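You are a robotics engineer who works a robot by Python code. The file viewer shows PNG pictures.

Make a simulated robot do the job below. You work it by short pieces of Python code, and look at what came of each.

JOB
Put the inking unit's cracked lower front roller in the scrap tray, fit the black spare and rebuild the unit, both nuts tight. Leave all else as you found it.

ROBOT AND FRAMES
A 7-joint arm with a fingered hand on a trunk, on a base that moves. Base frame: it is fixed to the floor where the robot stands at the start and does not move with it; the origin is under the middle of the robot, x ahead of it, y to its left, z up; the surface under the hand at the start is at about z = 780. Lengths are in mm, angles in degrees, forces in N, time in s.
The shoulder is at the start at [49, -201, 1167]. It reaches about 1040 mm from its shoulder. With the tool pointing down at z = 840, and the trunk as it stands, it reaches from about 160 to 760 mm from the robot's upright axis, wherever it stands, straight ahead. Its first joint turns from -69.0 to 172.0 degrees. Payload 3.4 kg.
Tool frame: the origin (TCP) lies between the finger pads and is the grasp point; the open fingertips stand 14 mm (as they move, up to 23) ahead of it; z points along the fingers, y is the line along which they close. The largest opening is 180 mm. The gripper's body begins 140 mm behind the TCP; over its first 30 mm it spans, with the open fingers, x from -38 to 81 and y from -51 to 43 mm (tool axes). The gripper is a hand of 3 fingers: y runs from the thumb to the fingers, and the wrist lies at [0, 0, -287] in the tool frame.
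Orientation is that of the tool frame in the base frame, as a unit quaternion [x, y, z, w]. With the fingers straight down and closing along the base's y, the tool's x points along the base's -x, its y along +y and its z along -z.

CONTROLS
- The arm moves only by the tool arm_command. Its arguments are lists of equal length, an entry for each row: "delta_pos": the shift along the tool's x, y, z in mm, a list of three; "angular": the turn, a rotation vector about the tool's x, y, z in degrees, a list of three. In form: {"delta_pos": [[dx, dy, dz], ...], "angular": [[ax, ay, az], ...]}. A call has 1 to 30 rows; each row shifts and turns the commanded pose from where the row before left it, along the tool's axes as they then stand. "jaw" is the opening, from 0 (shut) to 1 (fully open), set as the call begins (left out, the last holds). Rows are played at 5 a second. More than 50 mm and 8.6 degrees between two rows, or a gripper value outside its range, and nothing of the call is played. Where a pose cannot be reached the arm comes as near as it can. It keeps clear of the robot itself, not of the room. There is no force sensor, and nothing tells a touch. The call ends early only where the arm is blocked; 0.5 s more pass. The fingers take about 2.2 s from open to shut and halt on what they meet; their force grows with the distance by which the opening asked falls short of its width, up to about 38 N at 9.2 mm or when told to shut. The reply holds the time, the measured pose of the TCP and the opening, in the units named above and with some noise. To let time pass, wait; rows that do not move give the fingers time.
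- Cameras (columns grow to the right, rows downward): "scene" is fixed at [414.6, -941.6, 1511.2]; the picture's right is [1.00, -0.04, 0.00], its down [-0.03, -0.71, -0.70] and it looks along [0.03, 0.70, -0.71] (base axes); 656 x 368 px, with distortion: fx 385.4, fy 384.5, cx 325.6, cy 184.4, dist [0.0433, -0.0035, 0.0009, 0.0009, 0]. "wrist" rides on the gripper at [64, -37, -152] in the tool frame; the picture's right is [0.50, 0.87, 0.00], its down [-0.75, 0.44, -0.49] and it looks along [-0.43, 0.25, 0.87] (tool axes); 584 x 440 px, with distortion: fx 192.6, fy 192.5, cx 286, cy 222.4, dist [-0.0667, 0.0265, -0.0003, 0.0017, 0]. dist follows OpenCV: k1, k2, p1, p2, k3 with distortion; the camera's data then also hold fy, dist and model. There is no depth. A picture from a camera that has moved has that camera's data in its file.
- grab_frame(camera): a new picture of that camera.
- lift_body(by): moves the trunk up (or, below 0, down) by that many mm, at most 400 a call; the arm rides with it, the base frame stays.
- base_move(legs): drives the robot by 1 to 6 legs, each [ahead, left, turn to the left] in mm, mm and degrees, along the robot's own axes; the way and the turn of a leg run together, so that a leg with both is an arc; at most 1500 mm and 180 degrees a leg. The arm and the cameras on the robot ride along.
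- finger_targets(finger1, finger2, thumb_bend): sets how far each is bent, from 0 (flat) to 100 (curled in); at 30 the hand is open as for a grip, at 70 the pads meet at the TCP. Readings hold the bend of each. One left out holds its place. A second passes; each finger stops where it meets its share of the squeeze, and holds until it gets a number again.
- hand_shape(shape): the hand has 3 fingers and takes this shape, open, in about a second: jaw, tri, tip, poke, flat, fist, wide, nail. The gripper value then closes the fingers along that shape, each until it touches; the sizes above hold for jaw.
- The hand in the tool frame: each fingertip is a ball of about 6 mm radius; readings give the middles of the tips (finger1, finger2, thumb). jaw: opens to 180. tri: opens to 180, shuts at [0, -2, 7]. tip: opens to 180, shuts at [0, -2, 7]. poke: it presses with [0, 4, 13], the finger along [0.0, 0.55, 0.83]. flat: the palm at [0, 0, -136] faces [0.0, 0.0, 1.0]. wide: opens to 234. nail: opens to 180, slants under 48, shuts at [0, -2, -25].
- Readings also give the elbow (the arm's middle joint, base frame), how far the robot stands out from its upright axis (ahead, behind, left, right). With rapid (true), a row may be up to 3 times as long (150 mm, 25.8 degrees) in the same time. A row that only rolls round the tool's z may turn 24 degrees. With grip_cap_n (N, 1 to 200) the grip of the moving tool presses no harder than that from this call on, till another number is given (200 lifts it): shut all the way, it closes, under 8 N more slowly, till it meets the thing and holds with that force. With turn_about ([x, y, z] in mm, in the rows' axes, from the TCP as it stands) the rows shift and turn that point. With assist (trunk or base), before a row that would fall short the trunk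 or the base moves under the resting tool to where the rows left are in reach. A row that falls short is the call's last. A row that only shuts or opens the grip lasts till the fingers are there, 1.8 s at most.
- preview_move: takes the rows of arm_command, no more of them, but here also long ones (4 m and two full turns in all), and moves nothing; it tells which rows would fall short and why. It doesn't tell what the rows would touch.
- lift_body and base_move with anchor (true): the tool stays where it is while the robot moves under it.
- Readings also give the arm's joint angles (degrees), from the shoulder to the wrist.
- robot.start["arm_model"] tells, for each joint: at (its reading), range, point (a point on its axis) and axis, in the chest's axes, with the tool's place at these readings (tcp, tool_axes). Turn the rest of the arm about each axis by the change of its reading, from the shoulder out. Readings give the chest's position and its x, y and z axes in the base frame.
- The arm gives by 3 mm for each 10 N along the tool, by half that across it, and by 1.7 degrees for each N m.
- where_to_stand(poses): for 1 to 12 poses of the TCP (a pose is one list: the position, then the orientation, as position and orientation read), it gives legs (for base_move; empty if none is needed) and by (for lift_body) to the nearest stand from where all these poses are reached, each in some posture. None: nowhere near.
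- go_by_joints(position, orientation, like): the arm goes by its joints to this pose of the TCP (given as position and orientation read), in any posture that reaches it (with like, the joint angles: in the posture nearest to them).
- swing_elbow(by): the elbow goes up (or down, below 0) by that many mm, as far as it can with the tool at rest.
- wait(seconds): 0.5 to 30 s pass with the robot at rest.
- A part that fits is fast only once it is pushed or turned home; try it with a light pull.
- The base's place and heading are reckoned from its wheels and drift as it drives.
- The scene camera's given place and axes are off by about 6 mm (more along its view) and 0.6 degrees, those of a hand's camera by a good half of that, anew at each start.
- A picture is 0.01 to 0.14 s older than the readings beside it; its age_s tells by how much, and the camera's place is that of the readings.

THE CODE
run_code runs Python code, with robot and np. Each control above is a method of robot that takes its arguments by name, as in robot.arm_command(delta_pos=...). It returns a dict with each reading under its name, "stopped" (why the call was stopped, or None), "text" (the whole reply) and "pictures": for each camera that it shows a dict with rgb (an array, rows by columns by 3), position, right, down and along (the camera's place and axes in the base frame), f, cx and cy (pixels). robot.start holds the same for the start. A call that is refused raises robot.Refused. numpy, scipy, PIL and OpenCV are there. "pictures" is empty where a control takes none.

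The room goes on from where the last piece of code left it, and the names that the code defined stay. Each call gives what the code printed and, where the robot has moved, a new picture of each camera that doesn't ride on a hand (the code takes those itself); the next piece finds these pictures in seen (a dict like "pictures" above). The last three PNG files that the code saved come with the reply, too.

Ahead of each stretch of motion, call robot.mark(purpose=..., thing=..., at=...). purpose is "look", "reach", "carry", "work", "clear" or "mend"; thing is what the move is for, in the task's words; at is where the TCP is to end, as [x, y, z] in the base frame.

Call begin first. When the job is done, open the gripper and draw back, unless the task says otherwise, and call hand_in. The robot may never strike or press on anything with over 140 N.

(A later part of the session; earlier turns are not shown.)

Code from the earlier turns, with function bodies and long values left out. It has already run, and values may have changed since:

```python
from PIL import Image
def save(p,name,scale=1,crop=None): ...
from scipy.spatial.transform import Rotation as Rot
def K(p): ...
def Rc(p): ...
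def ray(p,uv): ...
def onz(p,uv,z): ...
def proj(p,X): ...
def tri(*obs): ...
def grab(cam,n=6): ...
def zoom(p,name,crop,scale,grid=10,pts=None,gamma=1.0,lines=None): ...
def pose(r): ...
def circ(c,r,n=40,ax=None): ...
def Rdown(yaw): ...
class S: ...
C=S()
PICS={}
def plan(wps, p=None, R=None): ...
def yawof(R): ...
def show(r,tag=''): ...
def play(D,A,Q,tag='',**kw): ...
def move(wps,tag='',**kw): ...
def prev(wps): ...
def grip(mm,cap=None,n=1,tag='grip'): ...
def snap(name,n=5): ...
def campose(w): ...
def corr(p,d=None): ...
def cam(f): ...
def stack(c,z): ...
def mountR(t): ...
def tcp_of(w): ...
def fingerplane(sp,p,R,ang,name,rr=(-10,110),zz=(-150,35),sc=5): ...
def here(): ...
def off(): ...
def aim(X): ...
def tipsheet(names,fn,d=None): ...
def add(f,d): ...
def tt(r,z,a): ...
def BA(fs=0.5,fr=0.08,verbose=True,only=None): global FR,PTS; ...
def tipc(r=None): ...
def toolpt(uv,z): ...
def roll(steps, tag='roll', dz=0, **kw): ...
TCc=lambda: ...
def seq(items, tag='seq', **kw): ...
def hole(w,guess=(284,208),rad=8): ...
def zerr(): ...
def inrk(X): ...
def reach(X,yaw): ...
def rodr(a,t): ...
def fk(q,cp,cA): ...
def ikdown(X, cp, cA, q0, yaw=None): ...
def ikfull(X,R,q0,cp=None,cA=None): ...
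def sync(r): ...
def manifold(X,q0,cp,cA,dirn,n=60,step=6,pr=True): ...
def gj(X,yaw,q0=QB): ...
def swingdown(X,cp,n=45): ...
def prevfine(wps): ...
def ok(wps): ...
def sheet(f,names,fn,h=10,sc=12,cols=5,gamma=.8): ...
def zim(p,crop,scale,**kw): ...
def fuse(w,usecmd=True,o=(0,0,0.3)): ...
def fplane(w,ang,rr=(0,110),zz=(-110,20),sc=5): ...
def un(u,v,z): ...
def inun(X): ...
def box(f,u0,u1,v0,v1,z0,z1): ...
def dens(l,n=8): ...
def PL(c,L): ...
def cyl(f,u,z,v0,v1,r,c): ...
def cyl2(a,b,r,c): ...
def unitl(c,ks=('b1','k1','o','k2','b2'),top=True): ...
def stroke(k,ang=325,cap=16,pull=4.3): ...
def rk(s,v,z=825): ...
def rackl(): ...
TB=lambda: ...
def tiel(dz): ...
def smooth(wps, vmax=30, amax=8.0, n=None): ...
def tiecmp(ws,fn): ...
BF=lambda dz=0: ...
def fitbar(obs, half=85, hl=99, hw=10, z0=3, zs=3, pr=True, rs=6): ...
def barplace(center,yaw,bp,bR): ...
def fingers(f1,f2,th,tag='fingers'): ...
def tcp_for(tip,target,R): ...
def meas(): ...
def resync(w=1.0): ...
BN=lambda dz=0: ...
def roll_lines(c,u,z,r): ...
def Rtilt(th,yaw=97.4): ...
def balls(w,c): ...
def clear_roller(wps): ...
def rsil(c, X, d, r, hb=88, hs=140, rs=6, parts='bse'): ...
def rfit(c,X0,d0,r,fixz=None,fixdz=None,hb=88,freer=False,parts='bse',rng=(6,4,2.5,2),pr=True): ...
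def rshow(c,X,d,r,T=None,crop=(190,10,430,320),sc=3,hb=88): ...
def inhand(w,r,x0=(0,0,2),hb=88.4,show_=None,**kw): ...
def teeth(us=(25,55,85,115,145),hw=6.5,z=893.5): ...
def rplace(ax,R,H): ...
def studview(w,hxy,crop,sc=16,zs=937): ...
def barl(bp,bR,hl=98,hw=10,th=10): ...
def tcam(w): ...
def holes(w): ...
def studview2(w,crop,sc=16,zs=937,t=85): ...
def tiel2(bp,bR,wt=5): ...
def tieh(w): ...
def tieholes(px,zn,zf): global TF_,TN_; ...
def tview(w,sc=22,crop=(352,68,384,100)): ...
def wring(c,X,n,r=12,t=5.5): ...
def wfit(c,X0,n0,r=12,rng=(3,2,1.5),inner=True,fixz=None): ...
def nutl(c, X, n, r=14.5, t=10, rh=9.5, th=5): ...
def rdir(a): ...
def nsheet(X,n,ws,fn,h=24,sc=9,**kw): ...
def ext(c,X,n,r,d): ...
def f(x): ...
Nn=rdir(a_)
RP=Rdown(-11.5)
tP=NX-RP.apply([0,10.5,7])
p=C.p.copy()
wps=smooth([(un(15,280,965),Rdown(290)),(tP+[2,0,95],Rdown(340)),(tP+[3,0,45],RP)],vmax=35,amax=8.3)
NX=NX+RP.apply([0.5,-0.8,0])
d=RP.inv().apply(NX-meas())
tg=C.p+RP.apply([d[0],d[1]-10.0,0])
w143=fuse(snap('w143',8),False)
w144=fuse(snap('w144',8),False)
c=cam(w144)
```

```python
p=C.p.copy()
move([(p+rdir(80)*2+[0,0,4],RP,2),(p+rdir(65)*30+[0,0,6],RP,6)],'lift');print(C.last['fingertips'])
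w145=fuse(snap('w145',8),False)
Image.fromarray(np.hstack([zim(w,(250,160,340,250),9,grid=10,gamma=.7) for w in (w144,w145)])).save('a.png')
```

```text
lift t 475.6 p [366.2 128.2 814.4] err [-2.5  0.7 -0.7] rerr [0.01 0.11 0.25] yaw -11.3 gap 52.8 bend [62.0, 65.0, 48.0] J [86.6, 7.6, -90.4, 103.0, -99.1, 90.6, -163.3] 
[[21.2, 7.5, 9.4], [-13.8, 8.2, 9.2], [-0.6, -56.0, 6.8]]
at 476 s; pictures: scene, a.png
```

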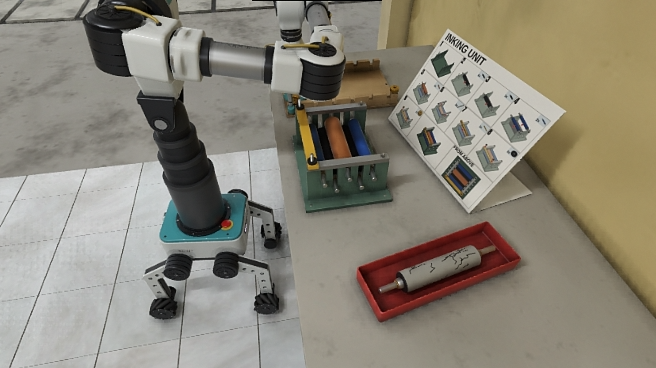

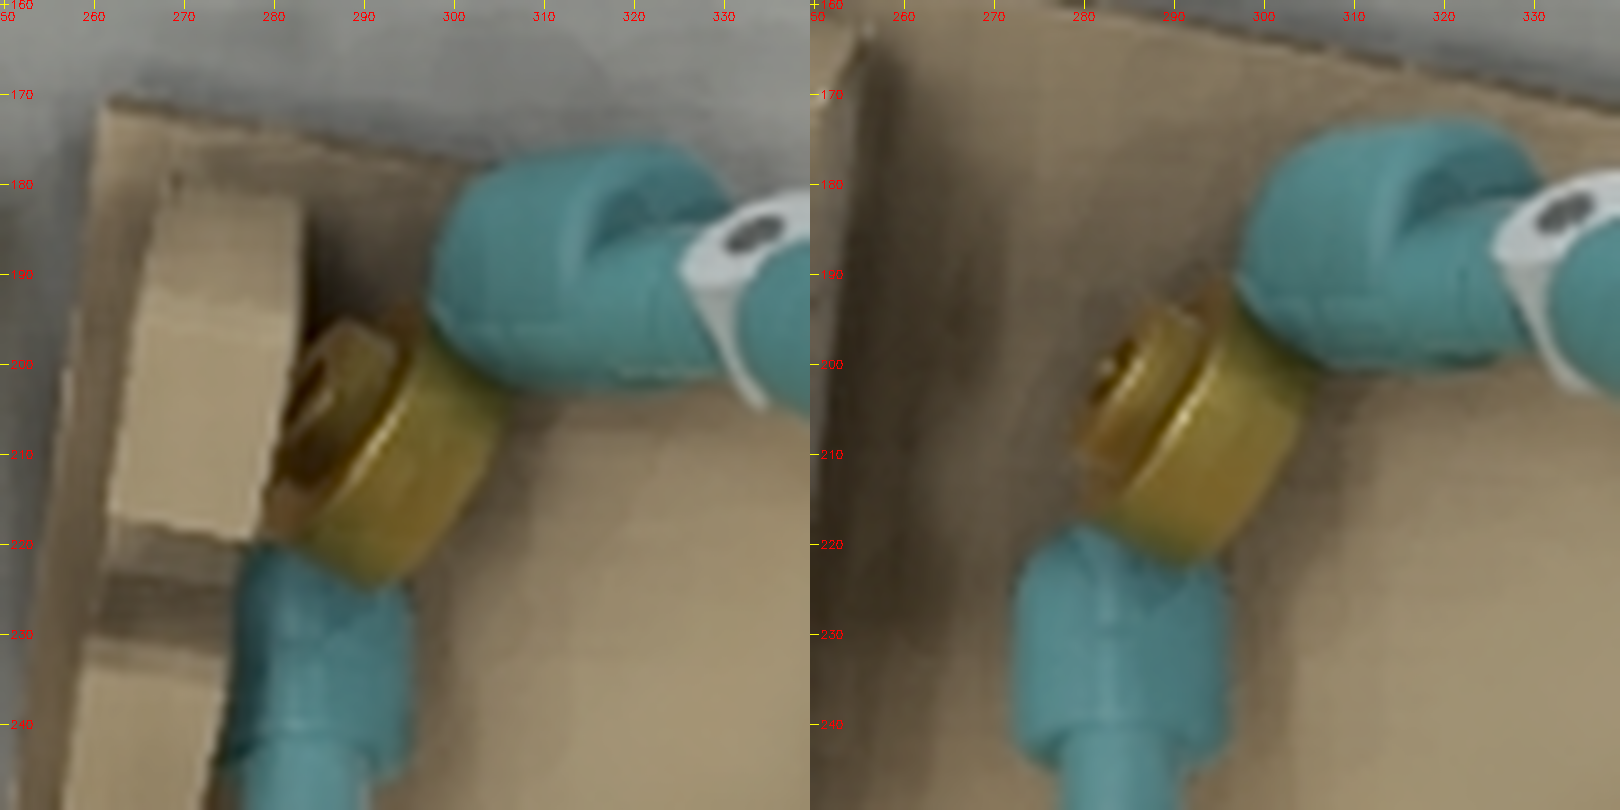

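```python
q=rk(125,135,815)+[3,0,0]
move(smooth([(q,RP)],vmax=22)+[(np.r_[q[:2],809.3],RP,2)],'carry');print(zerr(),C.last['fingertips'])
if zerr()>1.0 or True: pass
w146=fuse(snap('w146',6),False)
fingers(60.5,60.5,48)
w147=fuse(snap('w147',8),False)
Image.fromarray(np.hstack([zim(w,(250,160,340,250),9,grid=10,gamma=.7) for w in (w146,w147)])).save('a.png')
```

```text
carry t 477.6 p [423.5 190.5 813.6] err [-26.6 -44.5   4.3] rerr [-0.44  0.16  0.83] yaw -10.7 gap 105.6 bend [63.0, 66.0, 35.0] J [94.0, -2.7, -97.8, 83.6, -90.9, 83.1, -172.8] 
t: 477.6
position: [423.5, 190.5, 813.6]
orientation: [0.093, 0.996, -0.004, -0.001]
finger_gap: 105.6
shape: fingers
bend: [63.0, 66.0, 35.0]
fingertips: [[20.2, 8.6, 9.6], [-15.8, 3.6, 8.0], [0.5, -110.0, -3.7]]
joint angles: [94.0, -2.7, -97.8, 83.6, -90.9, 83.1, -172.8]
elbow: [430.9, -150.5, 1154.0]
out of reach, approached as far as the arm can: row 7 (row 7: joint 7 at its end (1 is at the shoulder); short by 14.0 mm and 0.0 degrees)
joints allow a turn about the tool's z of: [340.0, 0.0]
trunk travel left (down, up): [-275.0, 267.0]
robot x, y, heading: [0.5, 1.0, -0.2]
stands out: [530.0, 256.0, 240.0, 273.0]
chest position: [33.2, -10.2, 1167.5]
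chest axes: [[0.995, 0.001, -0.1002], [-0.0001, 1.0, 0.0091], [0.1002, -0.009, 0.9949]]
Traceback (most recent call last):
  File "code188", line 3, in <module>
    move(smooth([(q,RP)],vmax=22)+[(np.r_[q[:2],809.3],RP,2)],'carry');print(zerr(),C.last['fingertips'])
    ~~~~^^^^^^^^^^^^^^^^^^^^^^^^^^^^^^^^^^^^^^^^^^^^^^^^^^^^^^^^^^^^^^
  File "code5", line 31, in move
    def move(wps,tag='',**kw): return play(*plan(wps),tag=tag,**kw)
                                      ~~~~^^^^^^^^^^^^^^^^^^^^^^^^^
  File "code5", line 29, in play
    show(r,tag);print(r['text']);raise RuntimeError('stopped/short')
                                 ^^^^^^^^^^^^^^^^^^^^^^^^^^^^^^^^^^^
RuntimeError: stopped/short
at 478 s; pictures: scene
```

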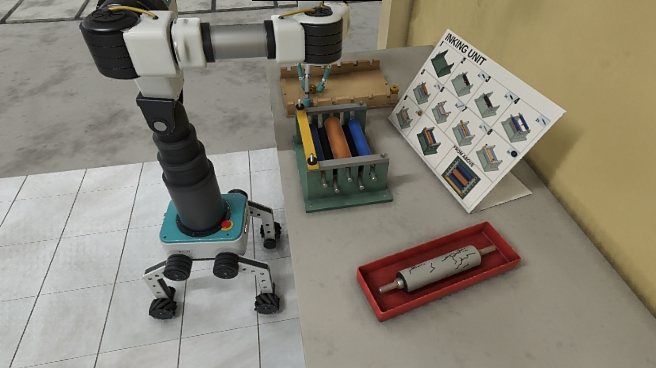

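```python
w=snap('stuck',5); s=grab('scene',6)
print(here()[0], meas(), inrk(meas()))
c=cam(w)
zoom(w,'a.png',(0,0,584,440),2,grid=50,lines=PL(c,rackl())+[proj(c,l) for l in balls(w,c)])
cs=cam(s)
zoom(s,'b.png',(270,30,470,170),6,grid=20,lines=PL(cs,rackl()))
zoom(s,'c.png',(0,0,656,368),2,grid=50)
```

```text
[422.6956271  190.52760784 815.43962913] [423.09781355 190.51380392 814.51981456] [ 95.3  94.1 814.5]
at 478 s; pictures: a.png, b.png, c.png
```

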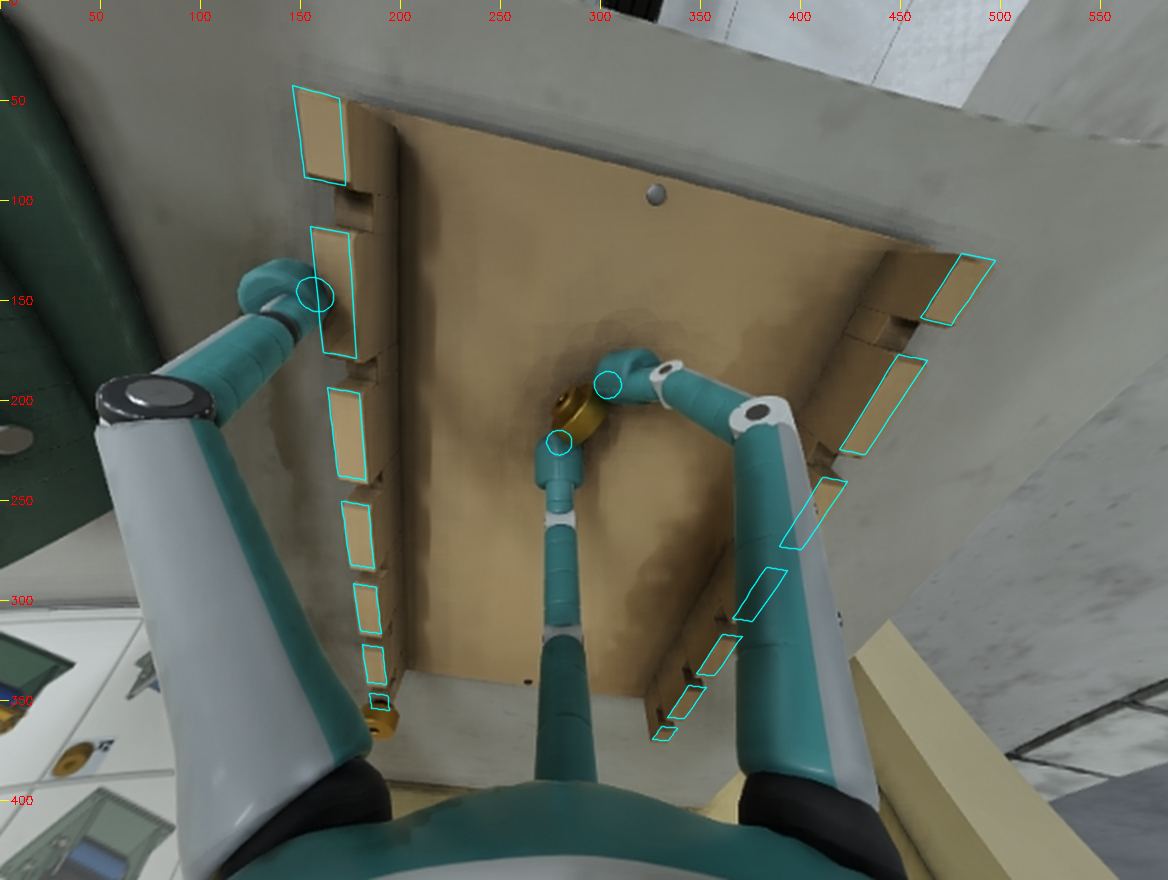

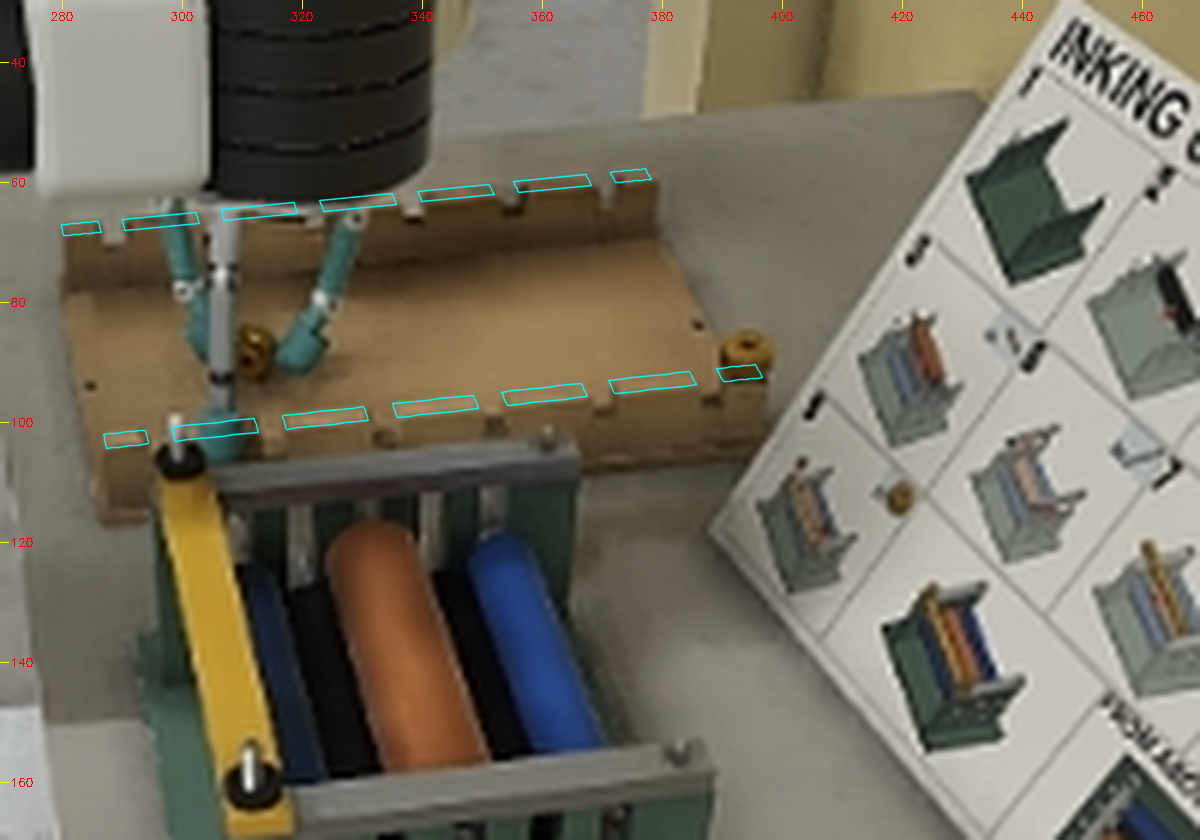

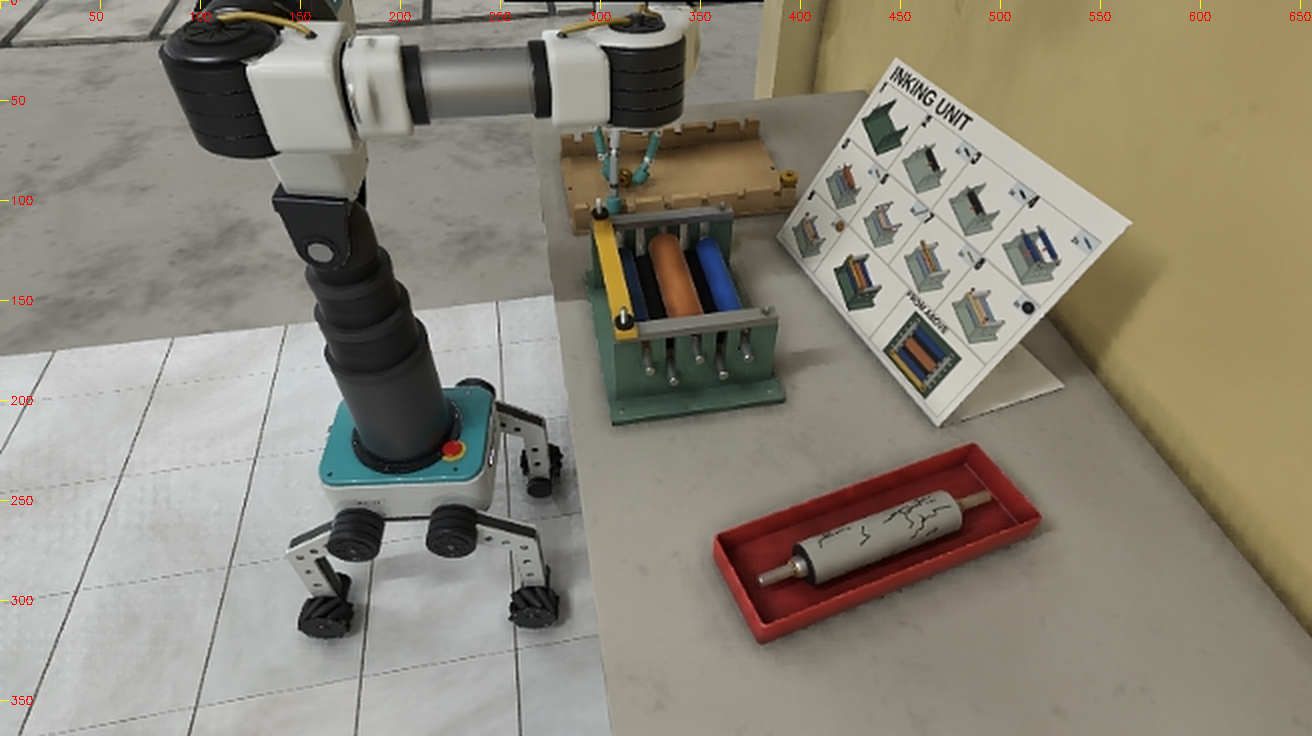

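```python
C.R=Rdown(-11.5); C.p=meas().copy()
robot.mark(purpose='mend',thing='near nut',at=[423,190,814])
r=robot.finger_targets(thumb_bend=18);show(r,'thumb');print(r['fingertips'])
w=snap('thumbfree',5);c=cam(w)
print(meas(),inrk(meas()))
zoom(w,'a.png',(60,80,400,300),4,grid=20,lines=PL(c,rackl())+[proj(c,l) for l in balls(w,c)])
```

```text
thumb t 479.1 p [422.5 201.2 816.2] err [-0.6 10.7  1.7] rerr [-0.01 -0.11  0.14] yaw -11.4 gap 132.6 bend [62.0, 66.0, 12.0] J [94.1, -2.7, -97.5, 83.9, -90.8, 82.5, -172.0] 
[[21.8, 8.2, 10.4], [-13.3, 5.8, 8.1], [-0.3, -135.7, -15.8]]
[422.2838566  201.27714461 816.96836777] [ 95.9 104.9 817. ]
at 479 s; pictures: scene, a.png
```

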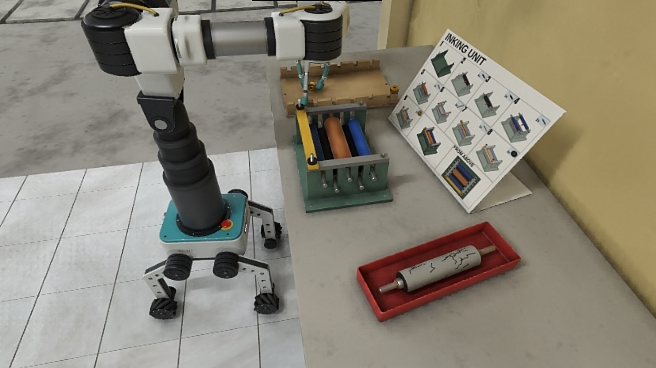

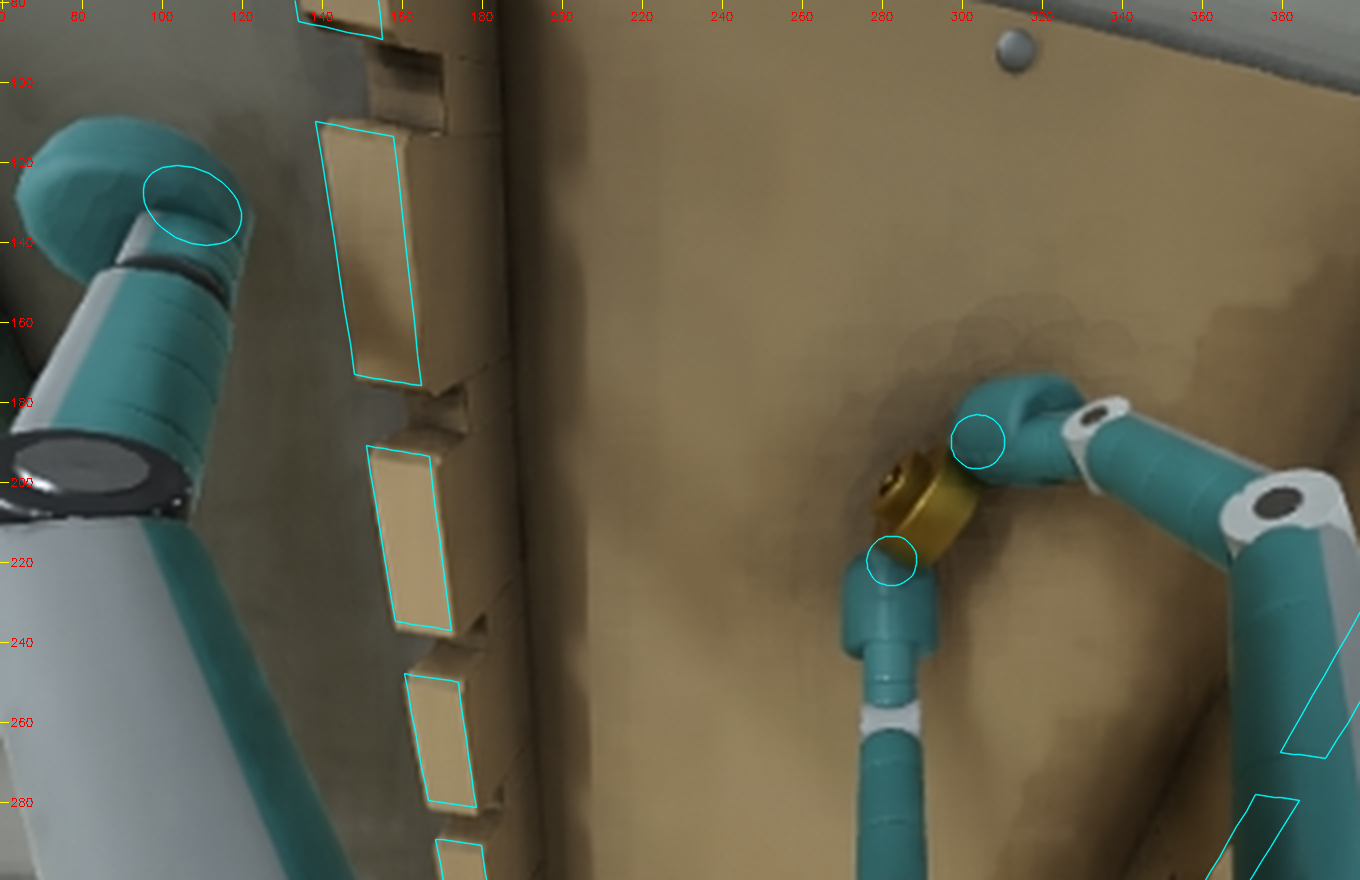

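```python
C.p=meas()+np.array([2.0,0,-1.0])
w=PICS['thumbfree'];c=cam(w);p,R=tcp_of(w)
ims=[zim(w,(265,170,325,235),10,grid=10,gamma=.7)]
for X,n in (((4.3,8.5,9.3),(0,-1,0)),((4.3,9.5,9.3),(0,-.97,.25))):
    n=np.array(n,float);n/=np.linalg.norm(n)
    L=nutl(c,p+R.apply(X),R.apply(n),14.5,10.5,9,5.5)
    ims.append(zim(w,(265,170,325,235),10,grid=10,gamma=.7,lines=[proj(c,l) for l in L]))
Image.fromarray(np.hstack(ims)).save('a.png')
W=smooth([(C.p+[2,1,13],Rdown(-15)),(rk(125,114,829),Rdown(-55)),(rk(130,115,817),Rdown(-60))],vmax=12,amax=7)
ok(W)
```

```text
11 every row is in reach
at 479 s; pictures: scene, a.png
```

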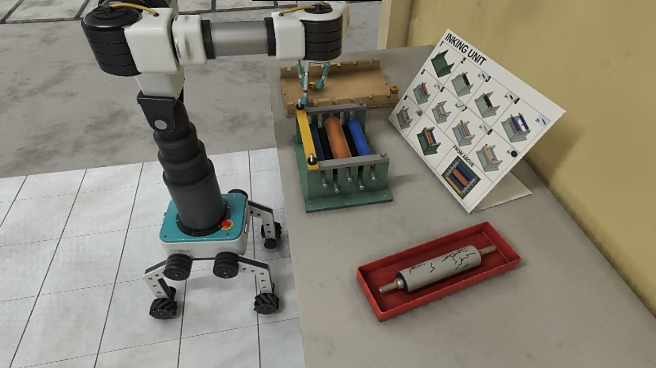

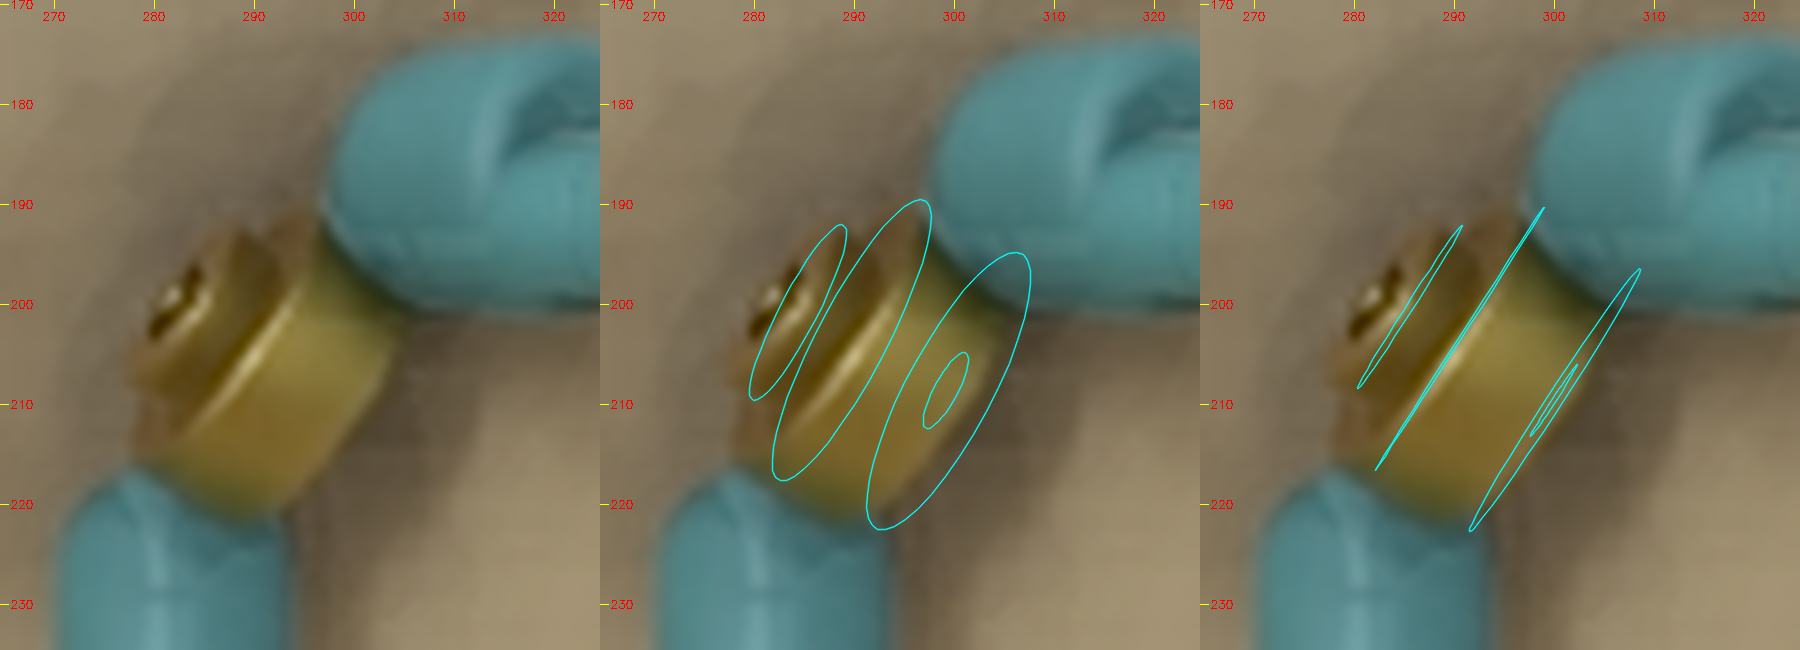

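```python
robot.mark(purpose='mend',thing='near nut',at=[float(x) for x in rk(130,115,817)])
move(W,'mid')
print(C.last['fingertips'])
w=snap('mid',5);c=cam(w);print(meas(),inrk(meas()),off())
zoom(w,'a.png',(0,0,584,440),2,grid=50,lines=PL(c,rackl())+[proj(c,l) for l in balls(w,c)])
zoom(w,'b.png',(245,150,345,255),8,grid=10,gamma=.7)
```

```text
mid t 482.3 p [452.5 215.9 816.6] err [-2.2  0.  -0.4] rerr [0.06 0.1  0.16] yaw -59.8 gap 132.5 bend [62.0, 66.0, 12.0] J [93.7, -4.7, -97.0, 76.4, -90.2, 82.9, -128.9] 
[[22.6, 7.9, 10.9], [-12.6, 9.4, 7.8], [-0.3, -135.7, -15.8]]
[452.36249184 216.10385957 816.47203793] [127.7 115.5 816.5] [-2.47519816  0.42311308 -0.65592413]
at 482 s; pictures: scene, a.png, b.png
```

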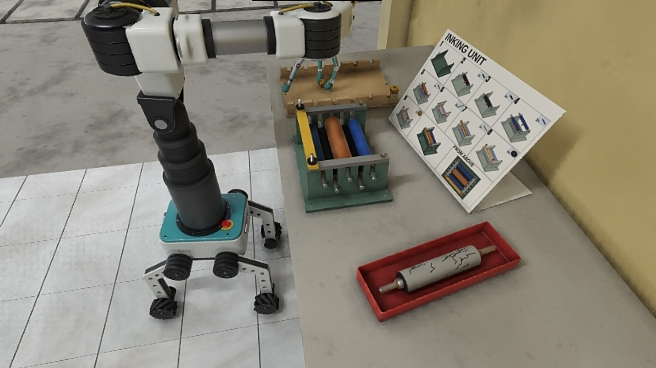

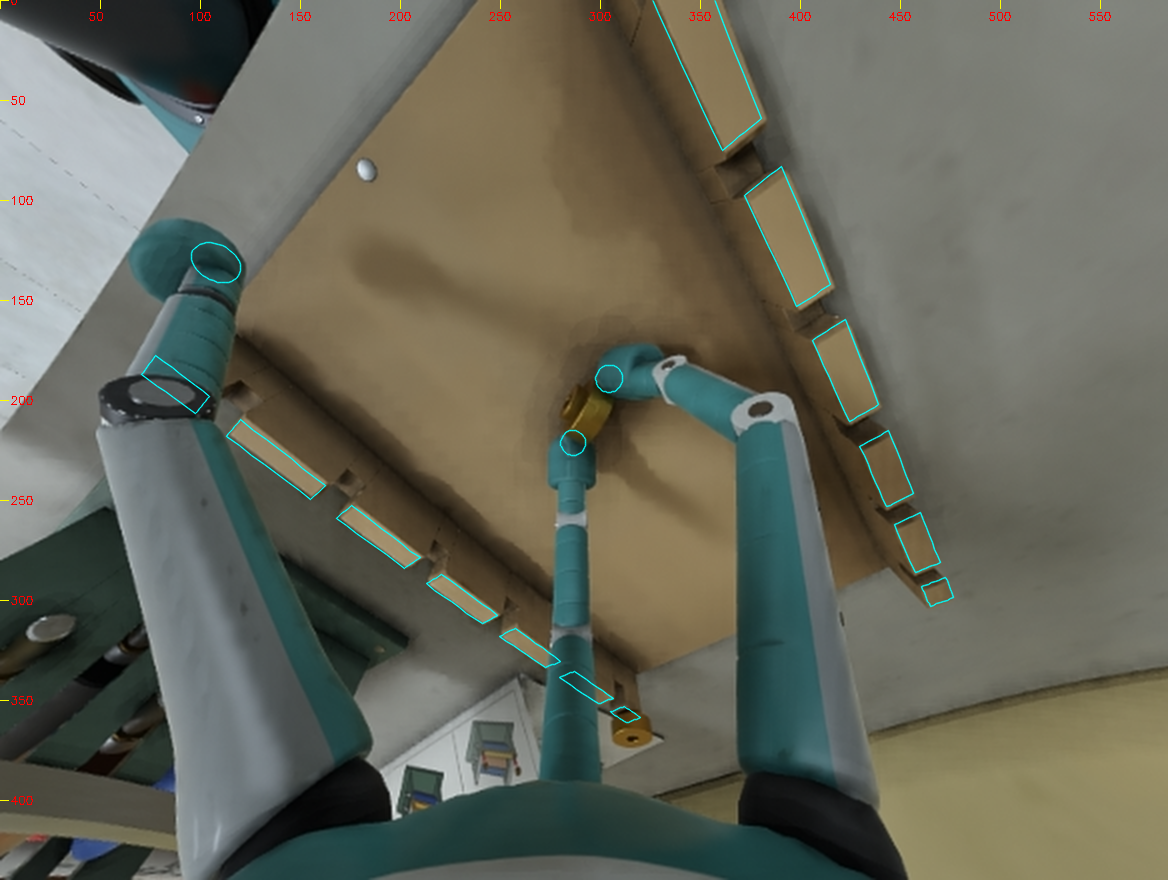

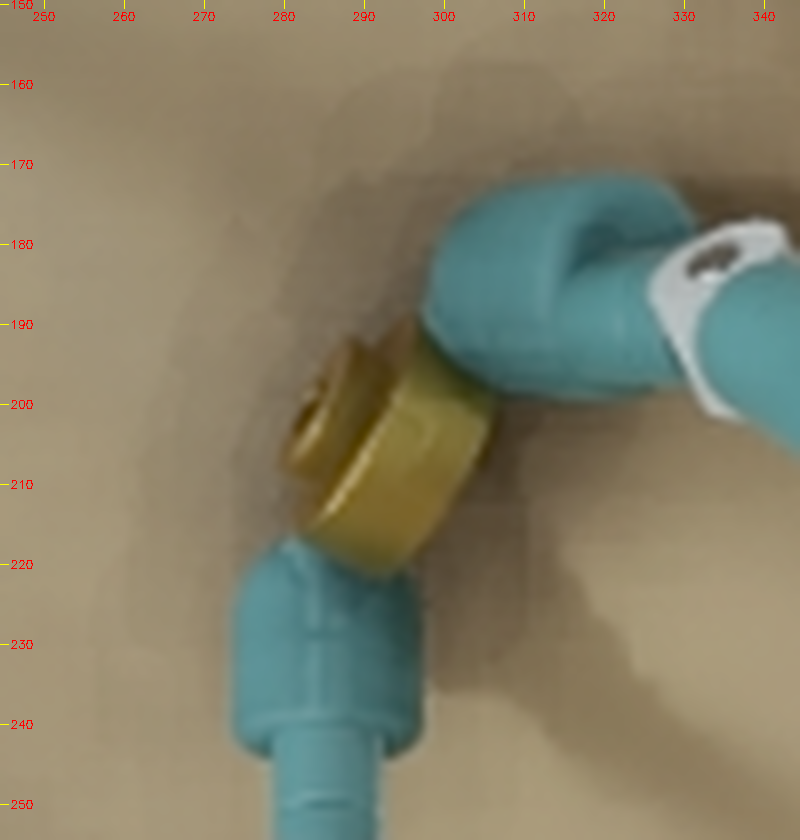

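```python
robot.mark(purpose='mend',thing='near nut',at=[float(C.p[0]),float(C.p[1]),811.5])
move([([C.p[0],C.p[1],811.5],C.R,3)],'down')
w0=snap('n_down',2)
fingers(57,59,None) if False else None
r=robot.finger_targets(finger1=57,finger2=59);show(r,'open');print(r['fingertips'])
w=snap('n_stand',5);c=cam(w);print(meas(),inrk(meas()),off())
Image.fromarray(np.hstack([zim(w0,(245,150,345,255),8,grid=10,gamma=.7),zim(w,(245,150,345,255),8,grid=10,gamma=.7)])).save('b.png')
```

```text
down t 483.1 p [451.9 213.9 811.9] err [-2.8 -2.   0.4] rerr [0.21 0.14 0.16] yaw -59.8 gap 132.5 bend [62.0, 66.0, 12.0] J [93.3, -4.7, -97.3, 76.5, -90.5, 82.5, -128.9] 
open t 484.3 p [452.1 214.2 812. ] err [-2.6 -1.7  0.5] rerr [0.06 0.1  0.16] yaw -59.8 gap 123.0 bend [56.0, 59.0, 17.0] J [93.3, -4.7, -97.3, 76.4, -90.6, 82.5, -128.9] 
[[32.8, 18.7, 7.1], [-27.8, 16.1, 7.0], [-0.3, -114.7, -1.5]]
[451.93679514 214.78509208 812.54562802] [127.1 114.3 812.5] [-2.92659155 -0.5144219   1.59125604]
at 484 s; pictures: scene, b.png
```

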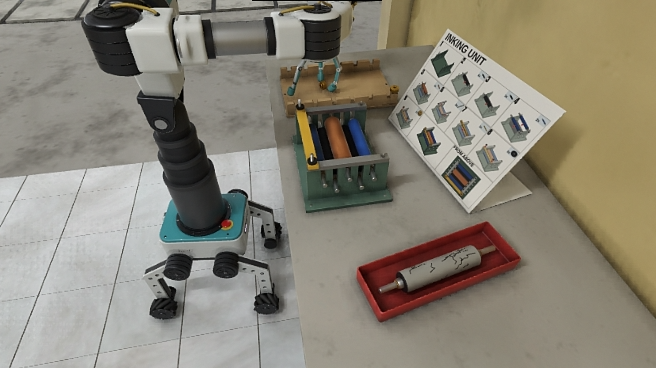

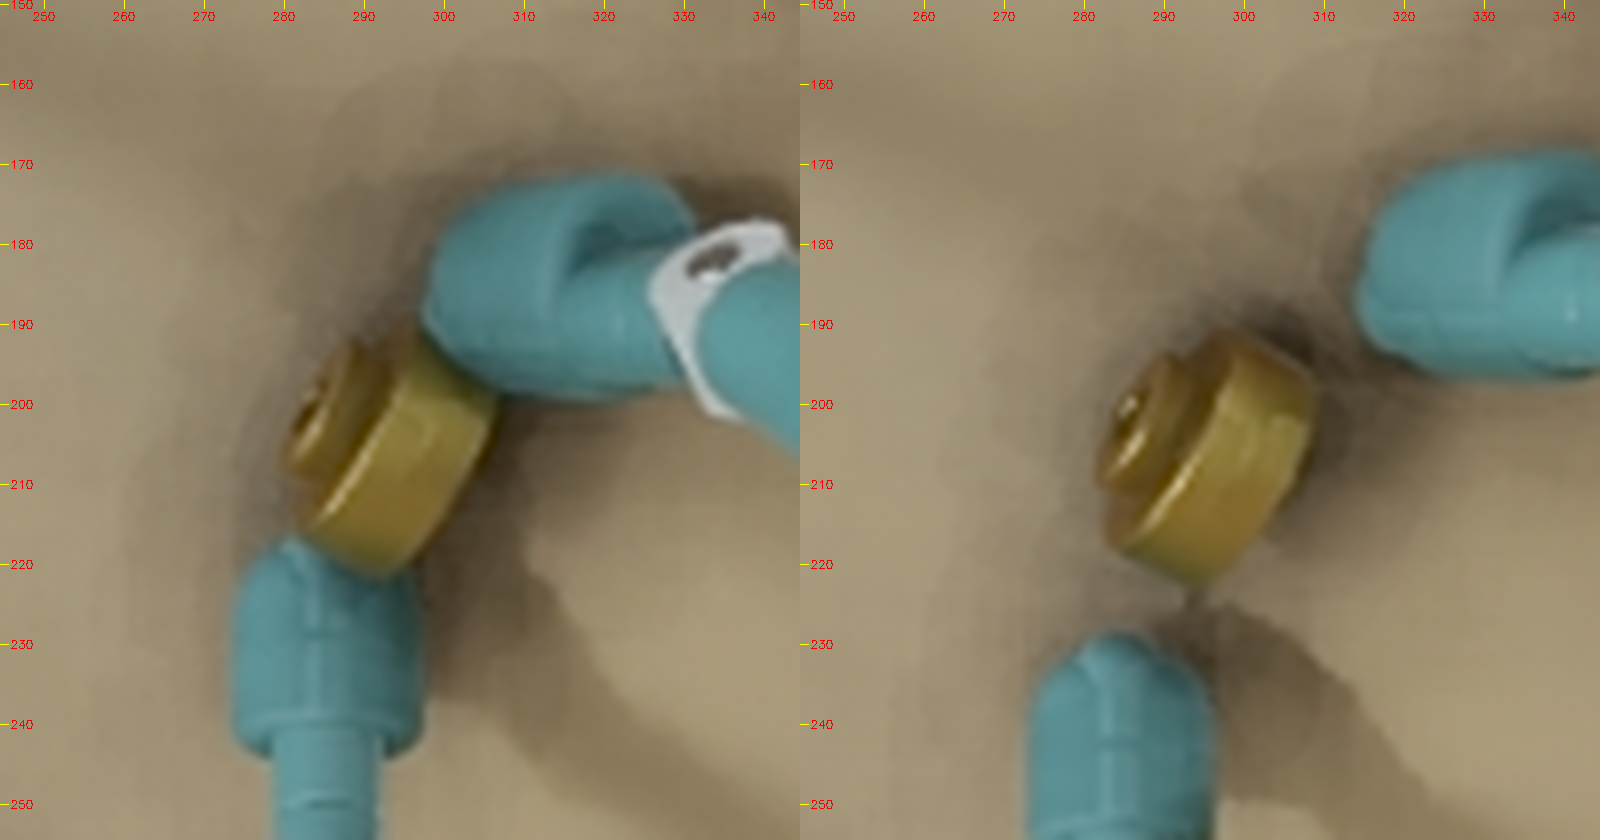

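```python
w=fuse(PICS['n_stand'],False);c=cam(w);p,R=tcp_of(w)
X=onz(c,(296,207),803.5);print(X,R.inv().apply(X-p))
n=R.apply([0,-1,0])
ims=[zim(w,(265,170,325,235),10,grid=10,gamma=.7,lines=[proj(c,l) for l in nutl(c,X,Rot.from_euler('z',a,degrees=True).apply(n),14.5,10.5,9,5.5)]) for a in(0,5,-5)]
Image.fromarray(np.hstack(ims)).save('a.png')
```

```text
[458.68939524 223.76924273 803.5       ] [ 4.3510964  10.36859572  9.03859172]
at 484 s; pictures: a.png
```

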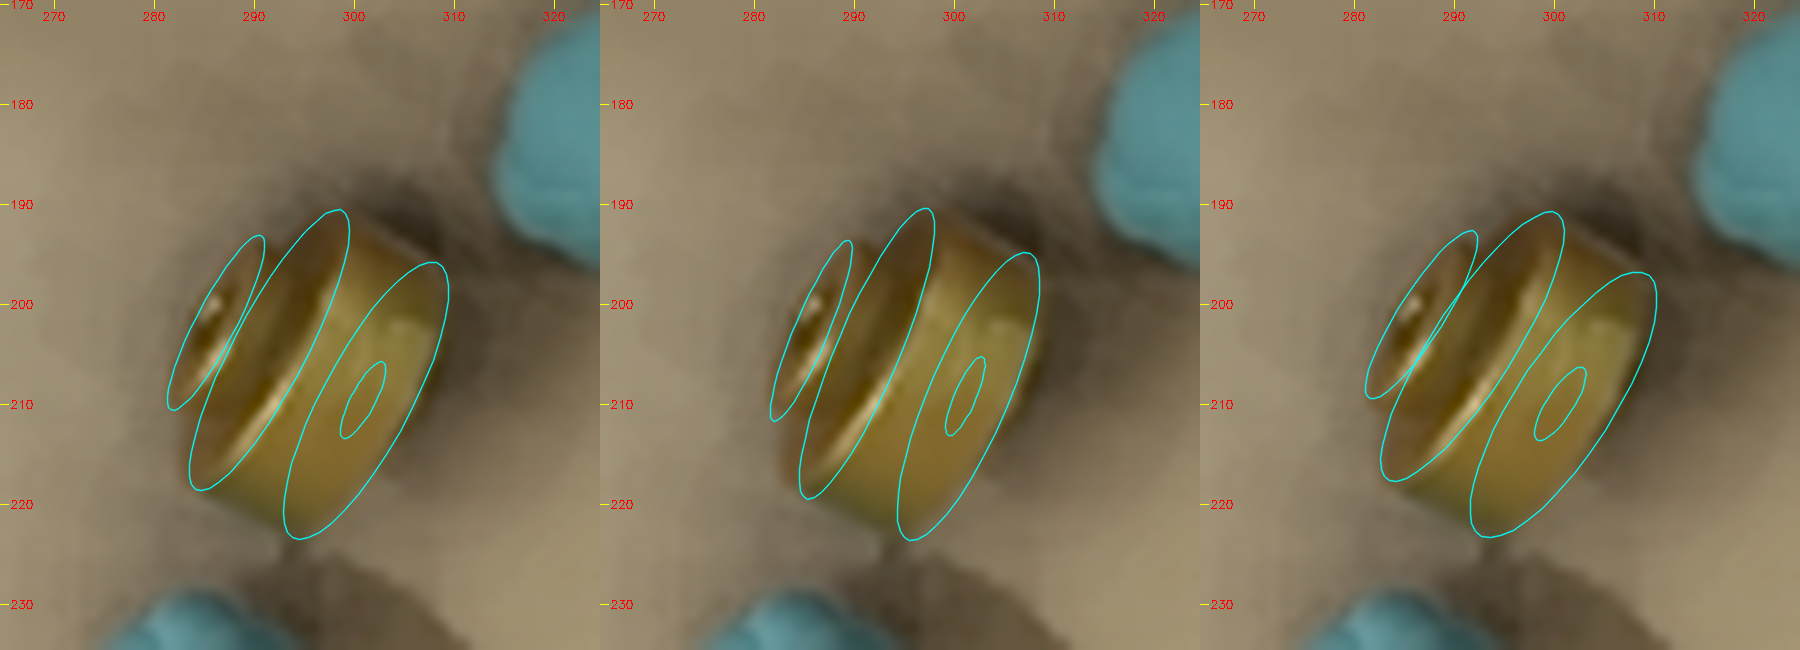

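```python
robot.mark(purpose='mend',thing='near nut',at=[float(x) for x in C.p+C.R.apply([4,23,-5])])
move([(C.p+C.R.apply([4,23,-5]),C.R,10)],'behind')
r=robot.finger_targets(finger1=68.5,finger2=68.5);show(r,'tips');print(r['fingertips'])
w=snap('n_behind',4);c=cam(w);print(meas(),off())
zoom(w,'b.png',(225,140,345,255),8,grid=10,gamma=.7,lines=[proj(c,l) for l in balls(w,c)])
```

```text
behind t 485.5 p [469.5 229.  816.7] err [-3.1 -1.8  0.2] rerr [0.02 0.26 0.16] yaw -59.8 gap 122.1 bend [56.0, 59.0, 20.0] J [93.3, -7.2, -96.8, 70.5, -89.9, 83.1, -132.4] 
tips t 486.8 p [469.7 229.  816.7] err [-2.9 -1.8  0.2] rerr [0.06 0.1  0.16] yaw -59.8 gap 105.2 bend [68.0, 68.0, 20.0] J [93.4, -7.2, -96.8, 70.6, -89.9, 83.1, -132.3] 
[[10.1, 6.8, 6.2], [-10.1, 4.1, 7.6], [0.1, -114.3, 0.3]]
[470.23661343 229.93309704 817.00420916] [-1.84553925  0.01748642  0.80841832]
at 487 s; pictures: scene, b.png
```

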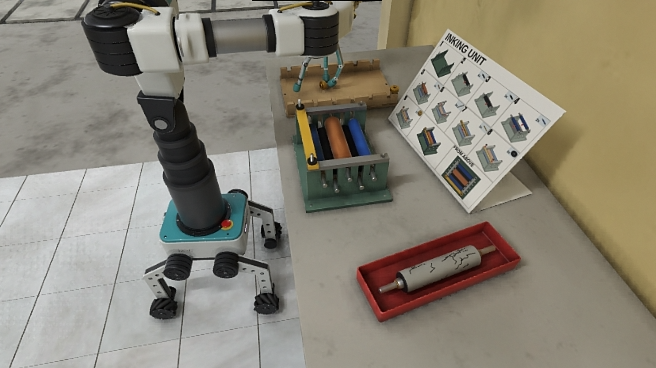

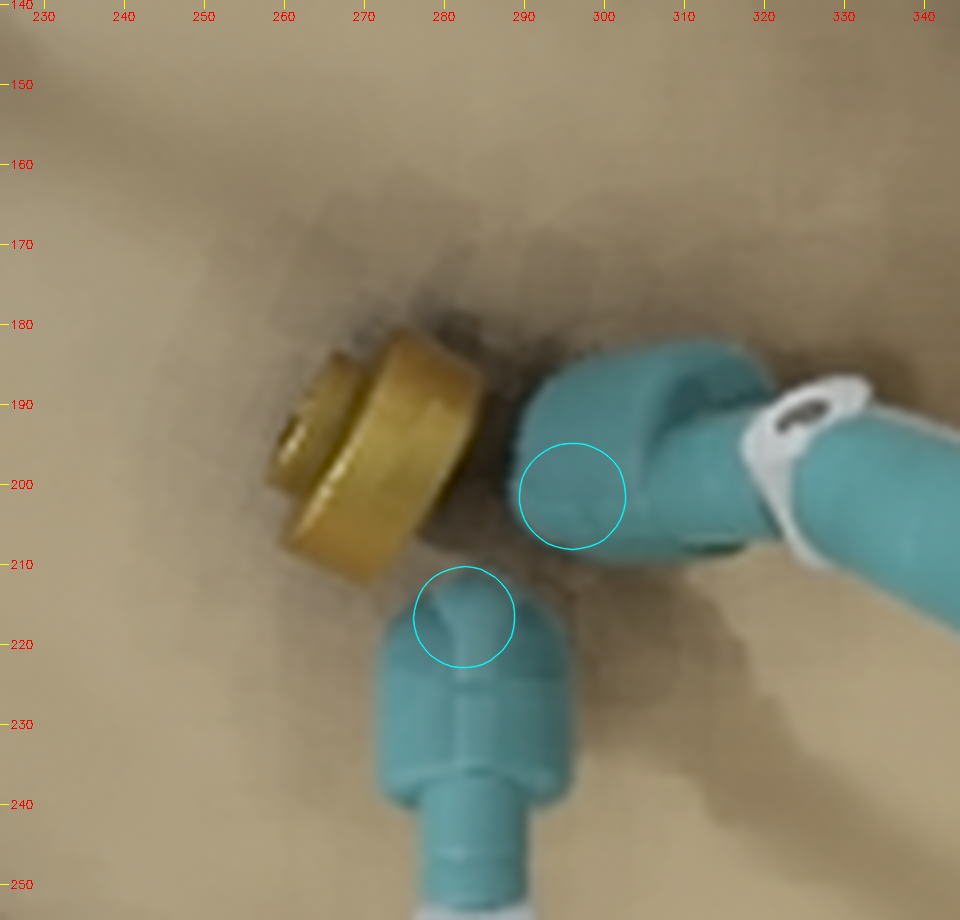

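```python
robot.mark(purpose='mend',thing='near nut',at=[float(x) for x in C.p+C.R.apply([0,-21,0])])
move([(C.p+C.R.apply([0,-21,0]),C.R,5.3)],'tip')
w=snap('n_tip',4);c=cam(w);print(meas(),off())
zoom(w,'b.png',(205,130,345,255),7,grid=10,gamma=.7,lines=[proj(c,l) for l in balls(w,c)])
```

```text
tip t 488.0 p [451.3 219.  816.3] err [-3.1 -1.3 -0.2] rerr [0.16 0.04 0.16] yaw -59.8 gap 104.7 bend [68.0, 68.0, 20.0] J [93.7, -5.2, -97.0, 76.0, -90.3, 82.9, -128.9] 
[451.18681576 218.62900038 816.56418494] [-3.35860112 -2.09070691  0.32836988]
at 488 s; pictures: scene, b.png
```

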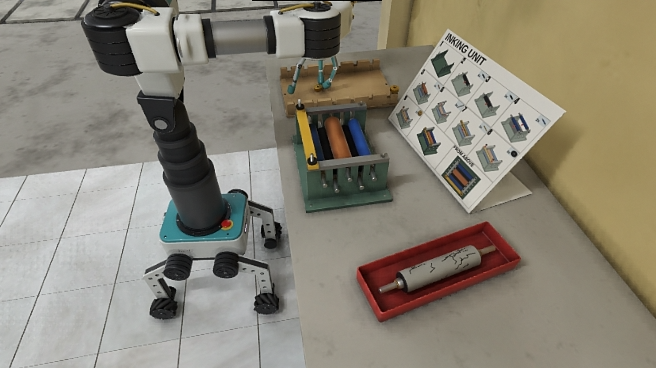

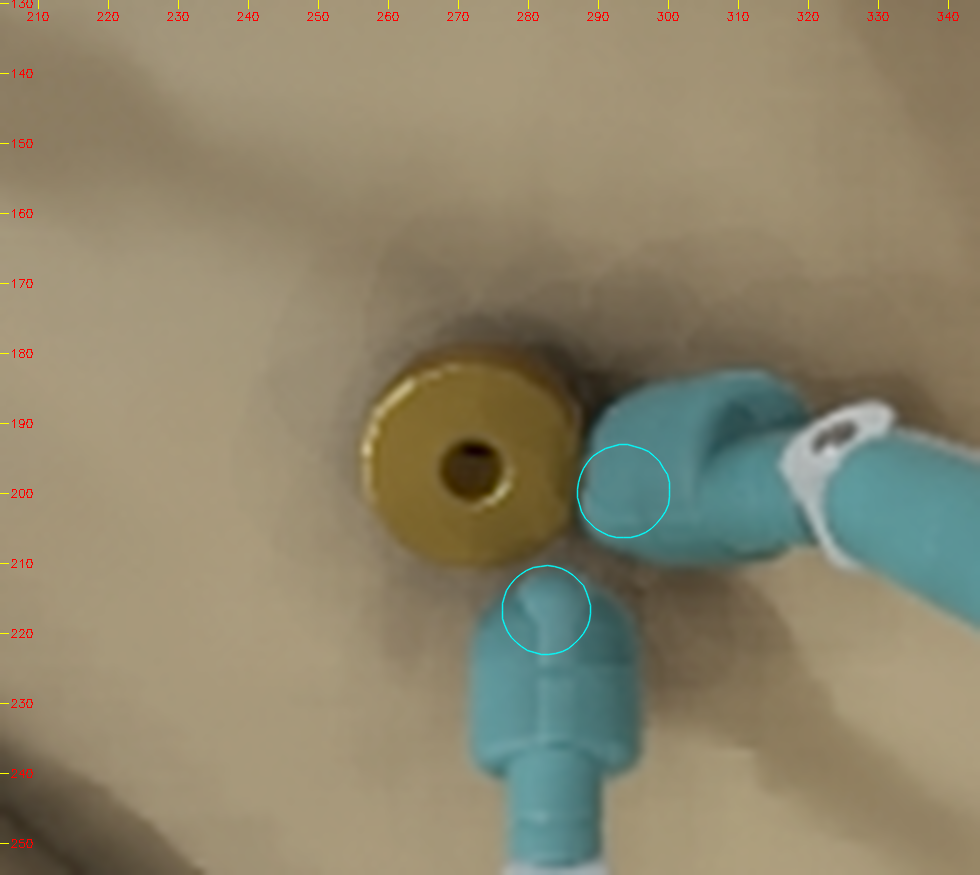

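```python
w=fuse(PICS['n_tip'],False);c=cam(w);p,R=tcp_of(w)
h,_=hole(w,(272,196.5),7);print(h)
T=onz(c,h,805);print(T,R.inv().apply(T-p),inrk(T))
L=nutl(c,T-[0,0,5.25],np.array([0,0,-1.]),14.5,10.5,9,5.5)
n45=R.apply([0,-.707,.707]);T2=onz(c,h,806.7)
L2=nutl(c,T2+n45*5.25,n45,14.5,10.5,9,5.5)
s=grab('scene',8);cs=cam(s)
a=np.hstack([zim(w,(245,165,305,225),10,grid=10,gamma=.7,lines=l) for l in (None,[proj(c,l) for l in L],[proj(c,l) for l in L2])])
u,v=proj(cs,T[None])[0].round().astype(int)
b=np.hstack([zim(s,(u-15,v-15,u+15,v+15),20,grid=10,gamma=.7,lines=l) for l in (None,[proj(cs,l) for l in L],[proj(cs,l) for l in L2])])
Image.fromarray(np.vstack([a,b])).save('a.png')
```

```text
[271.9693608  196.11938722]
[438.25906574 213.337504   805.        ] [  1.89677626 -13.82585245  11.58037442] [113.4 114.7 805. ]
at 488 s; pictures: a.png
```

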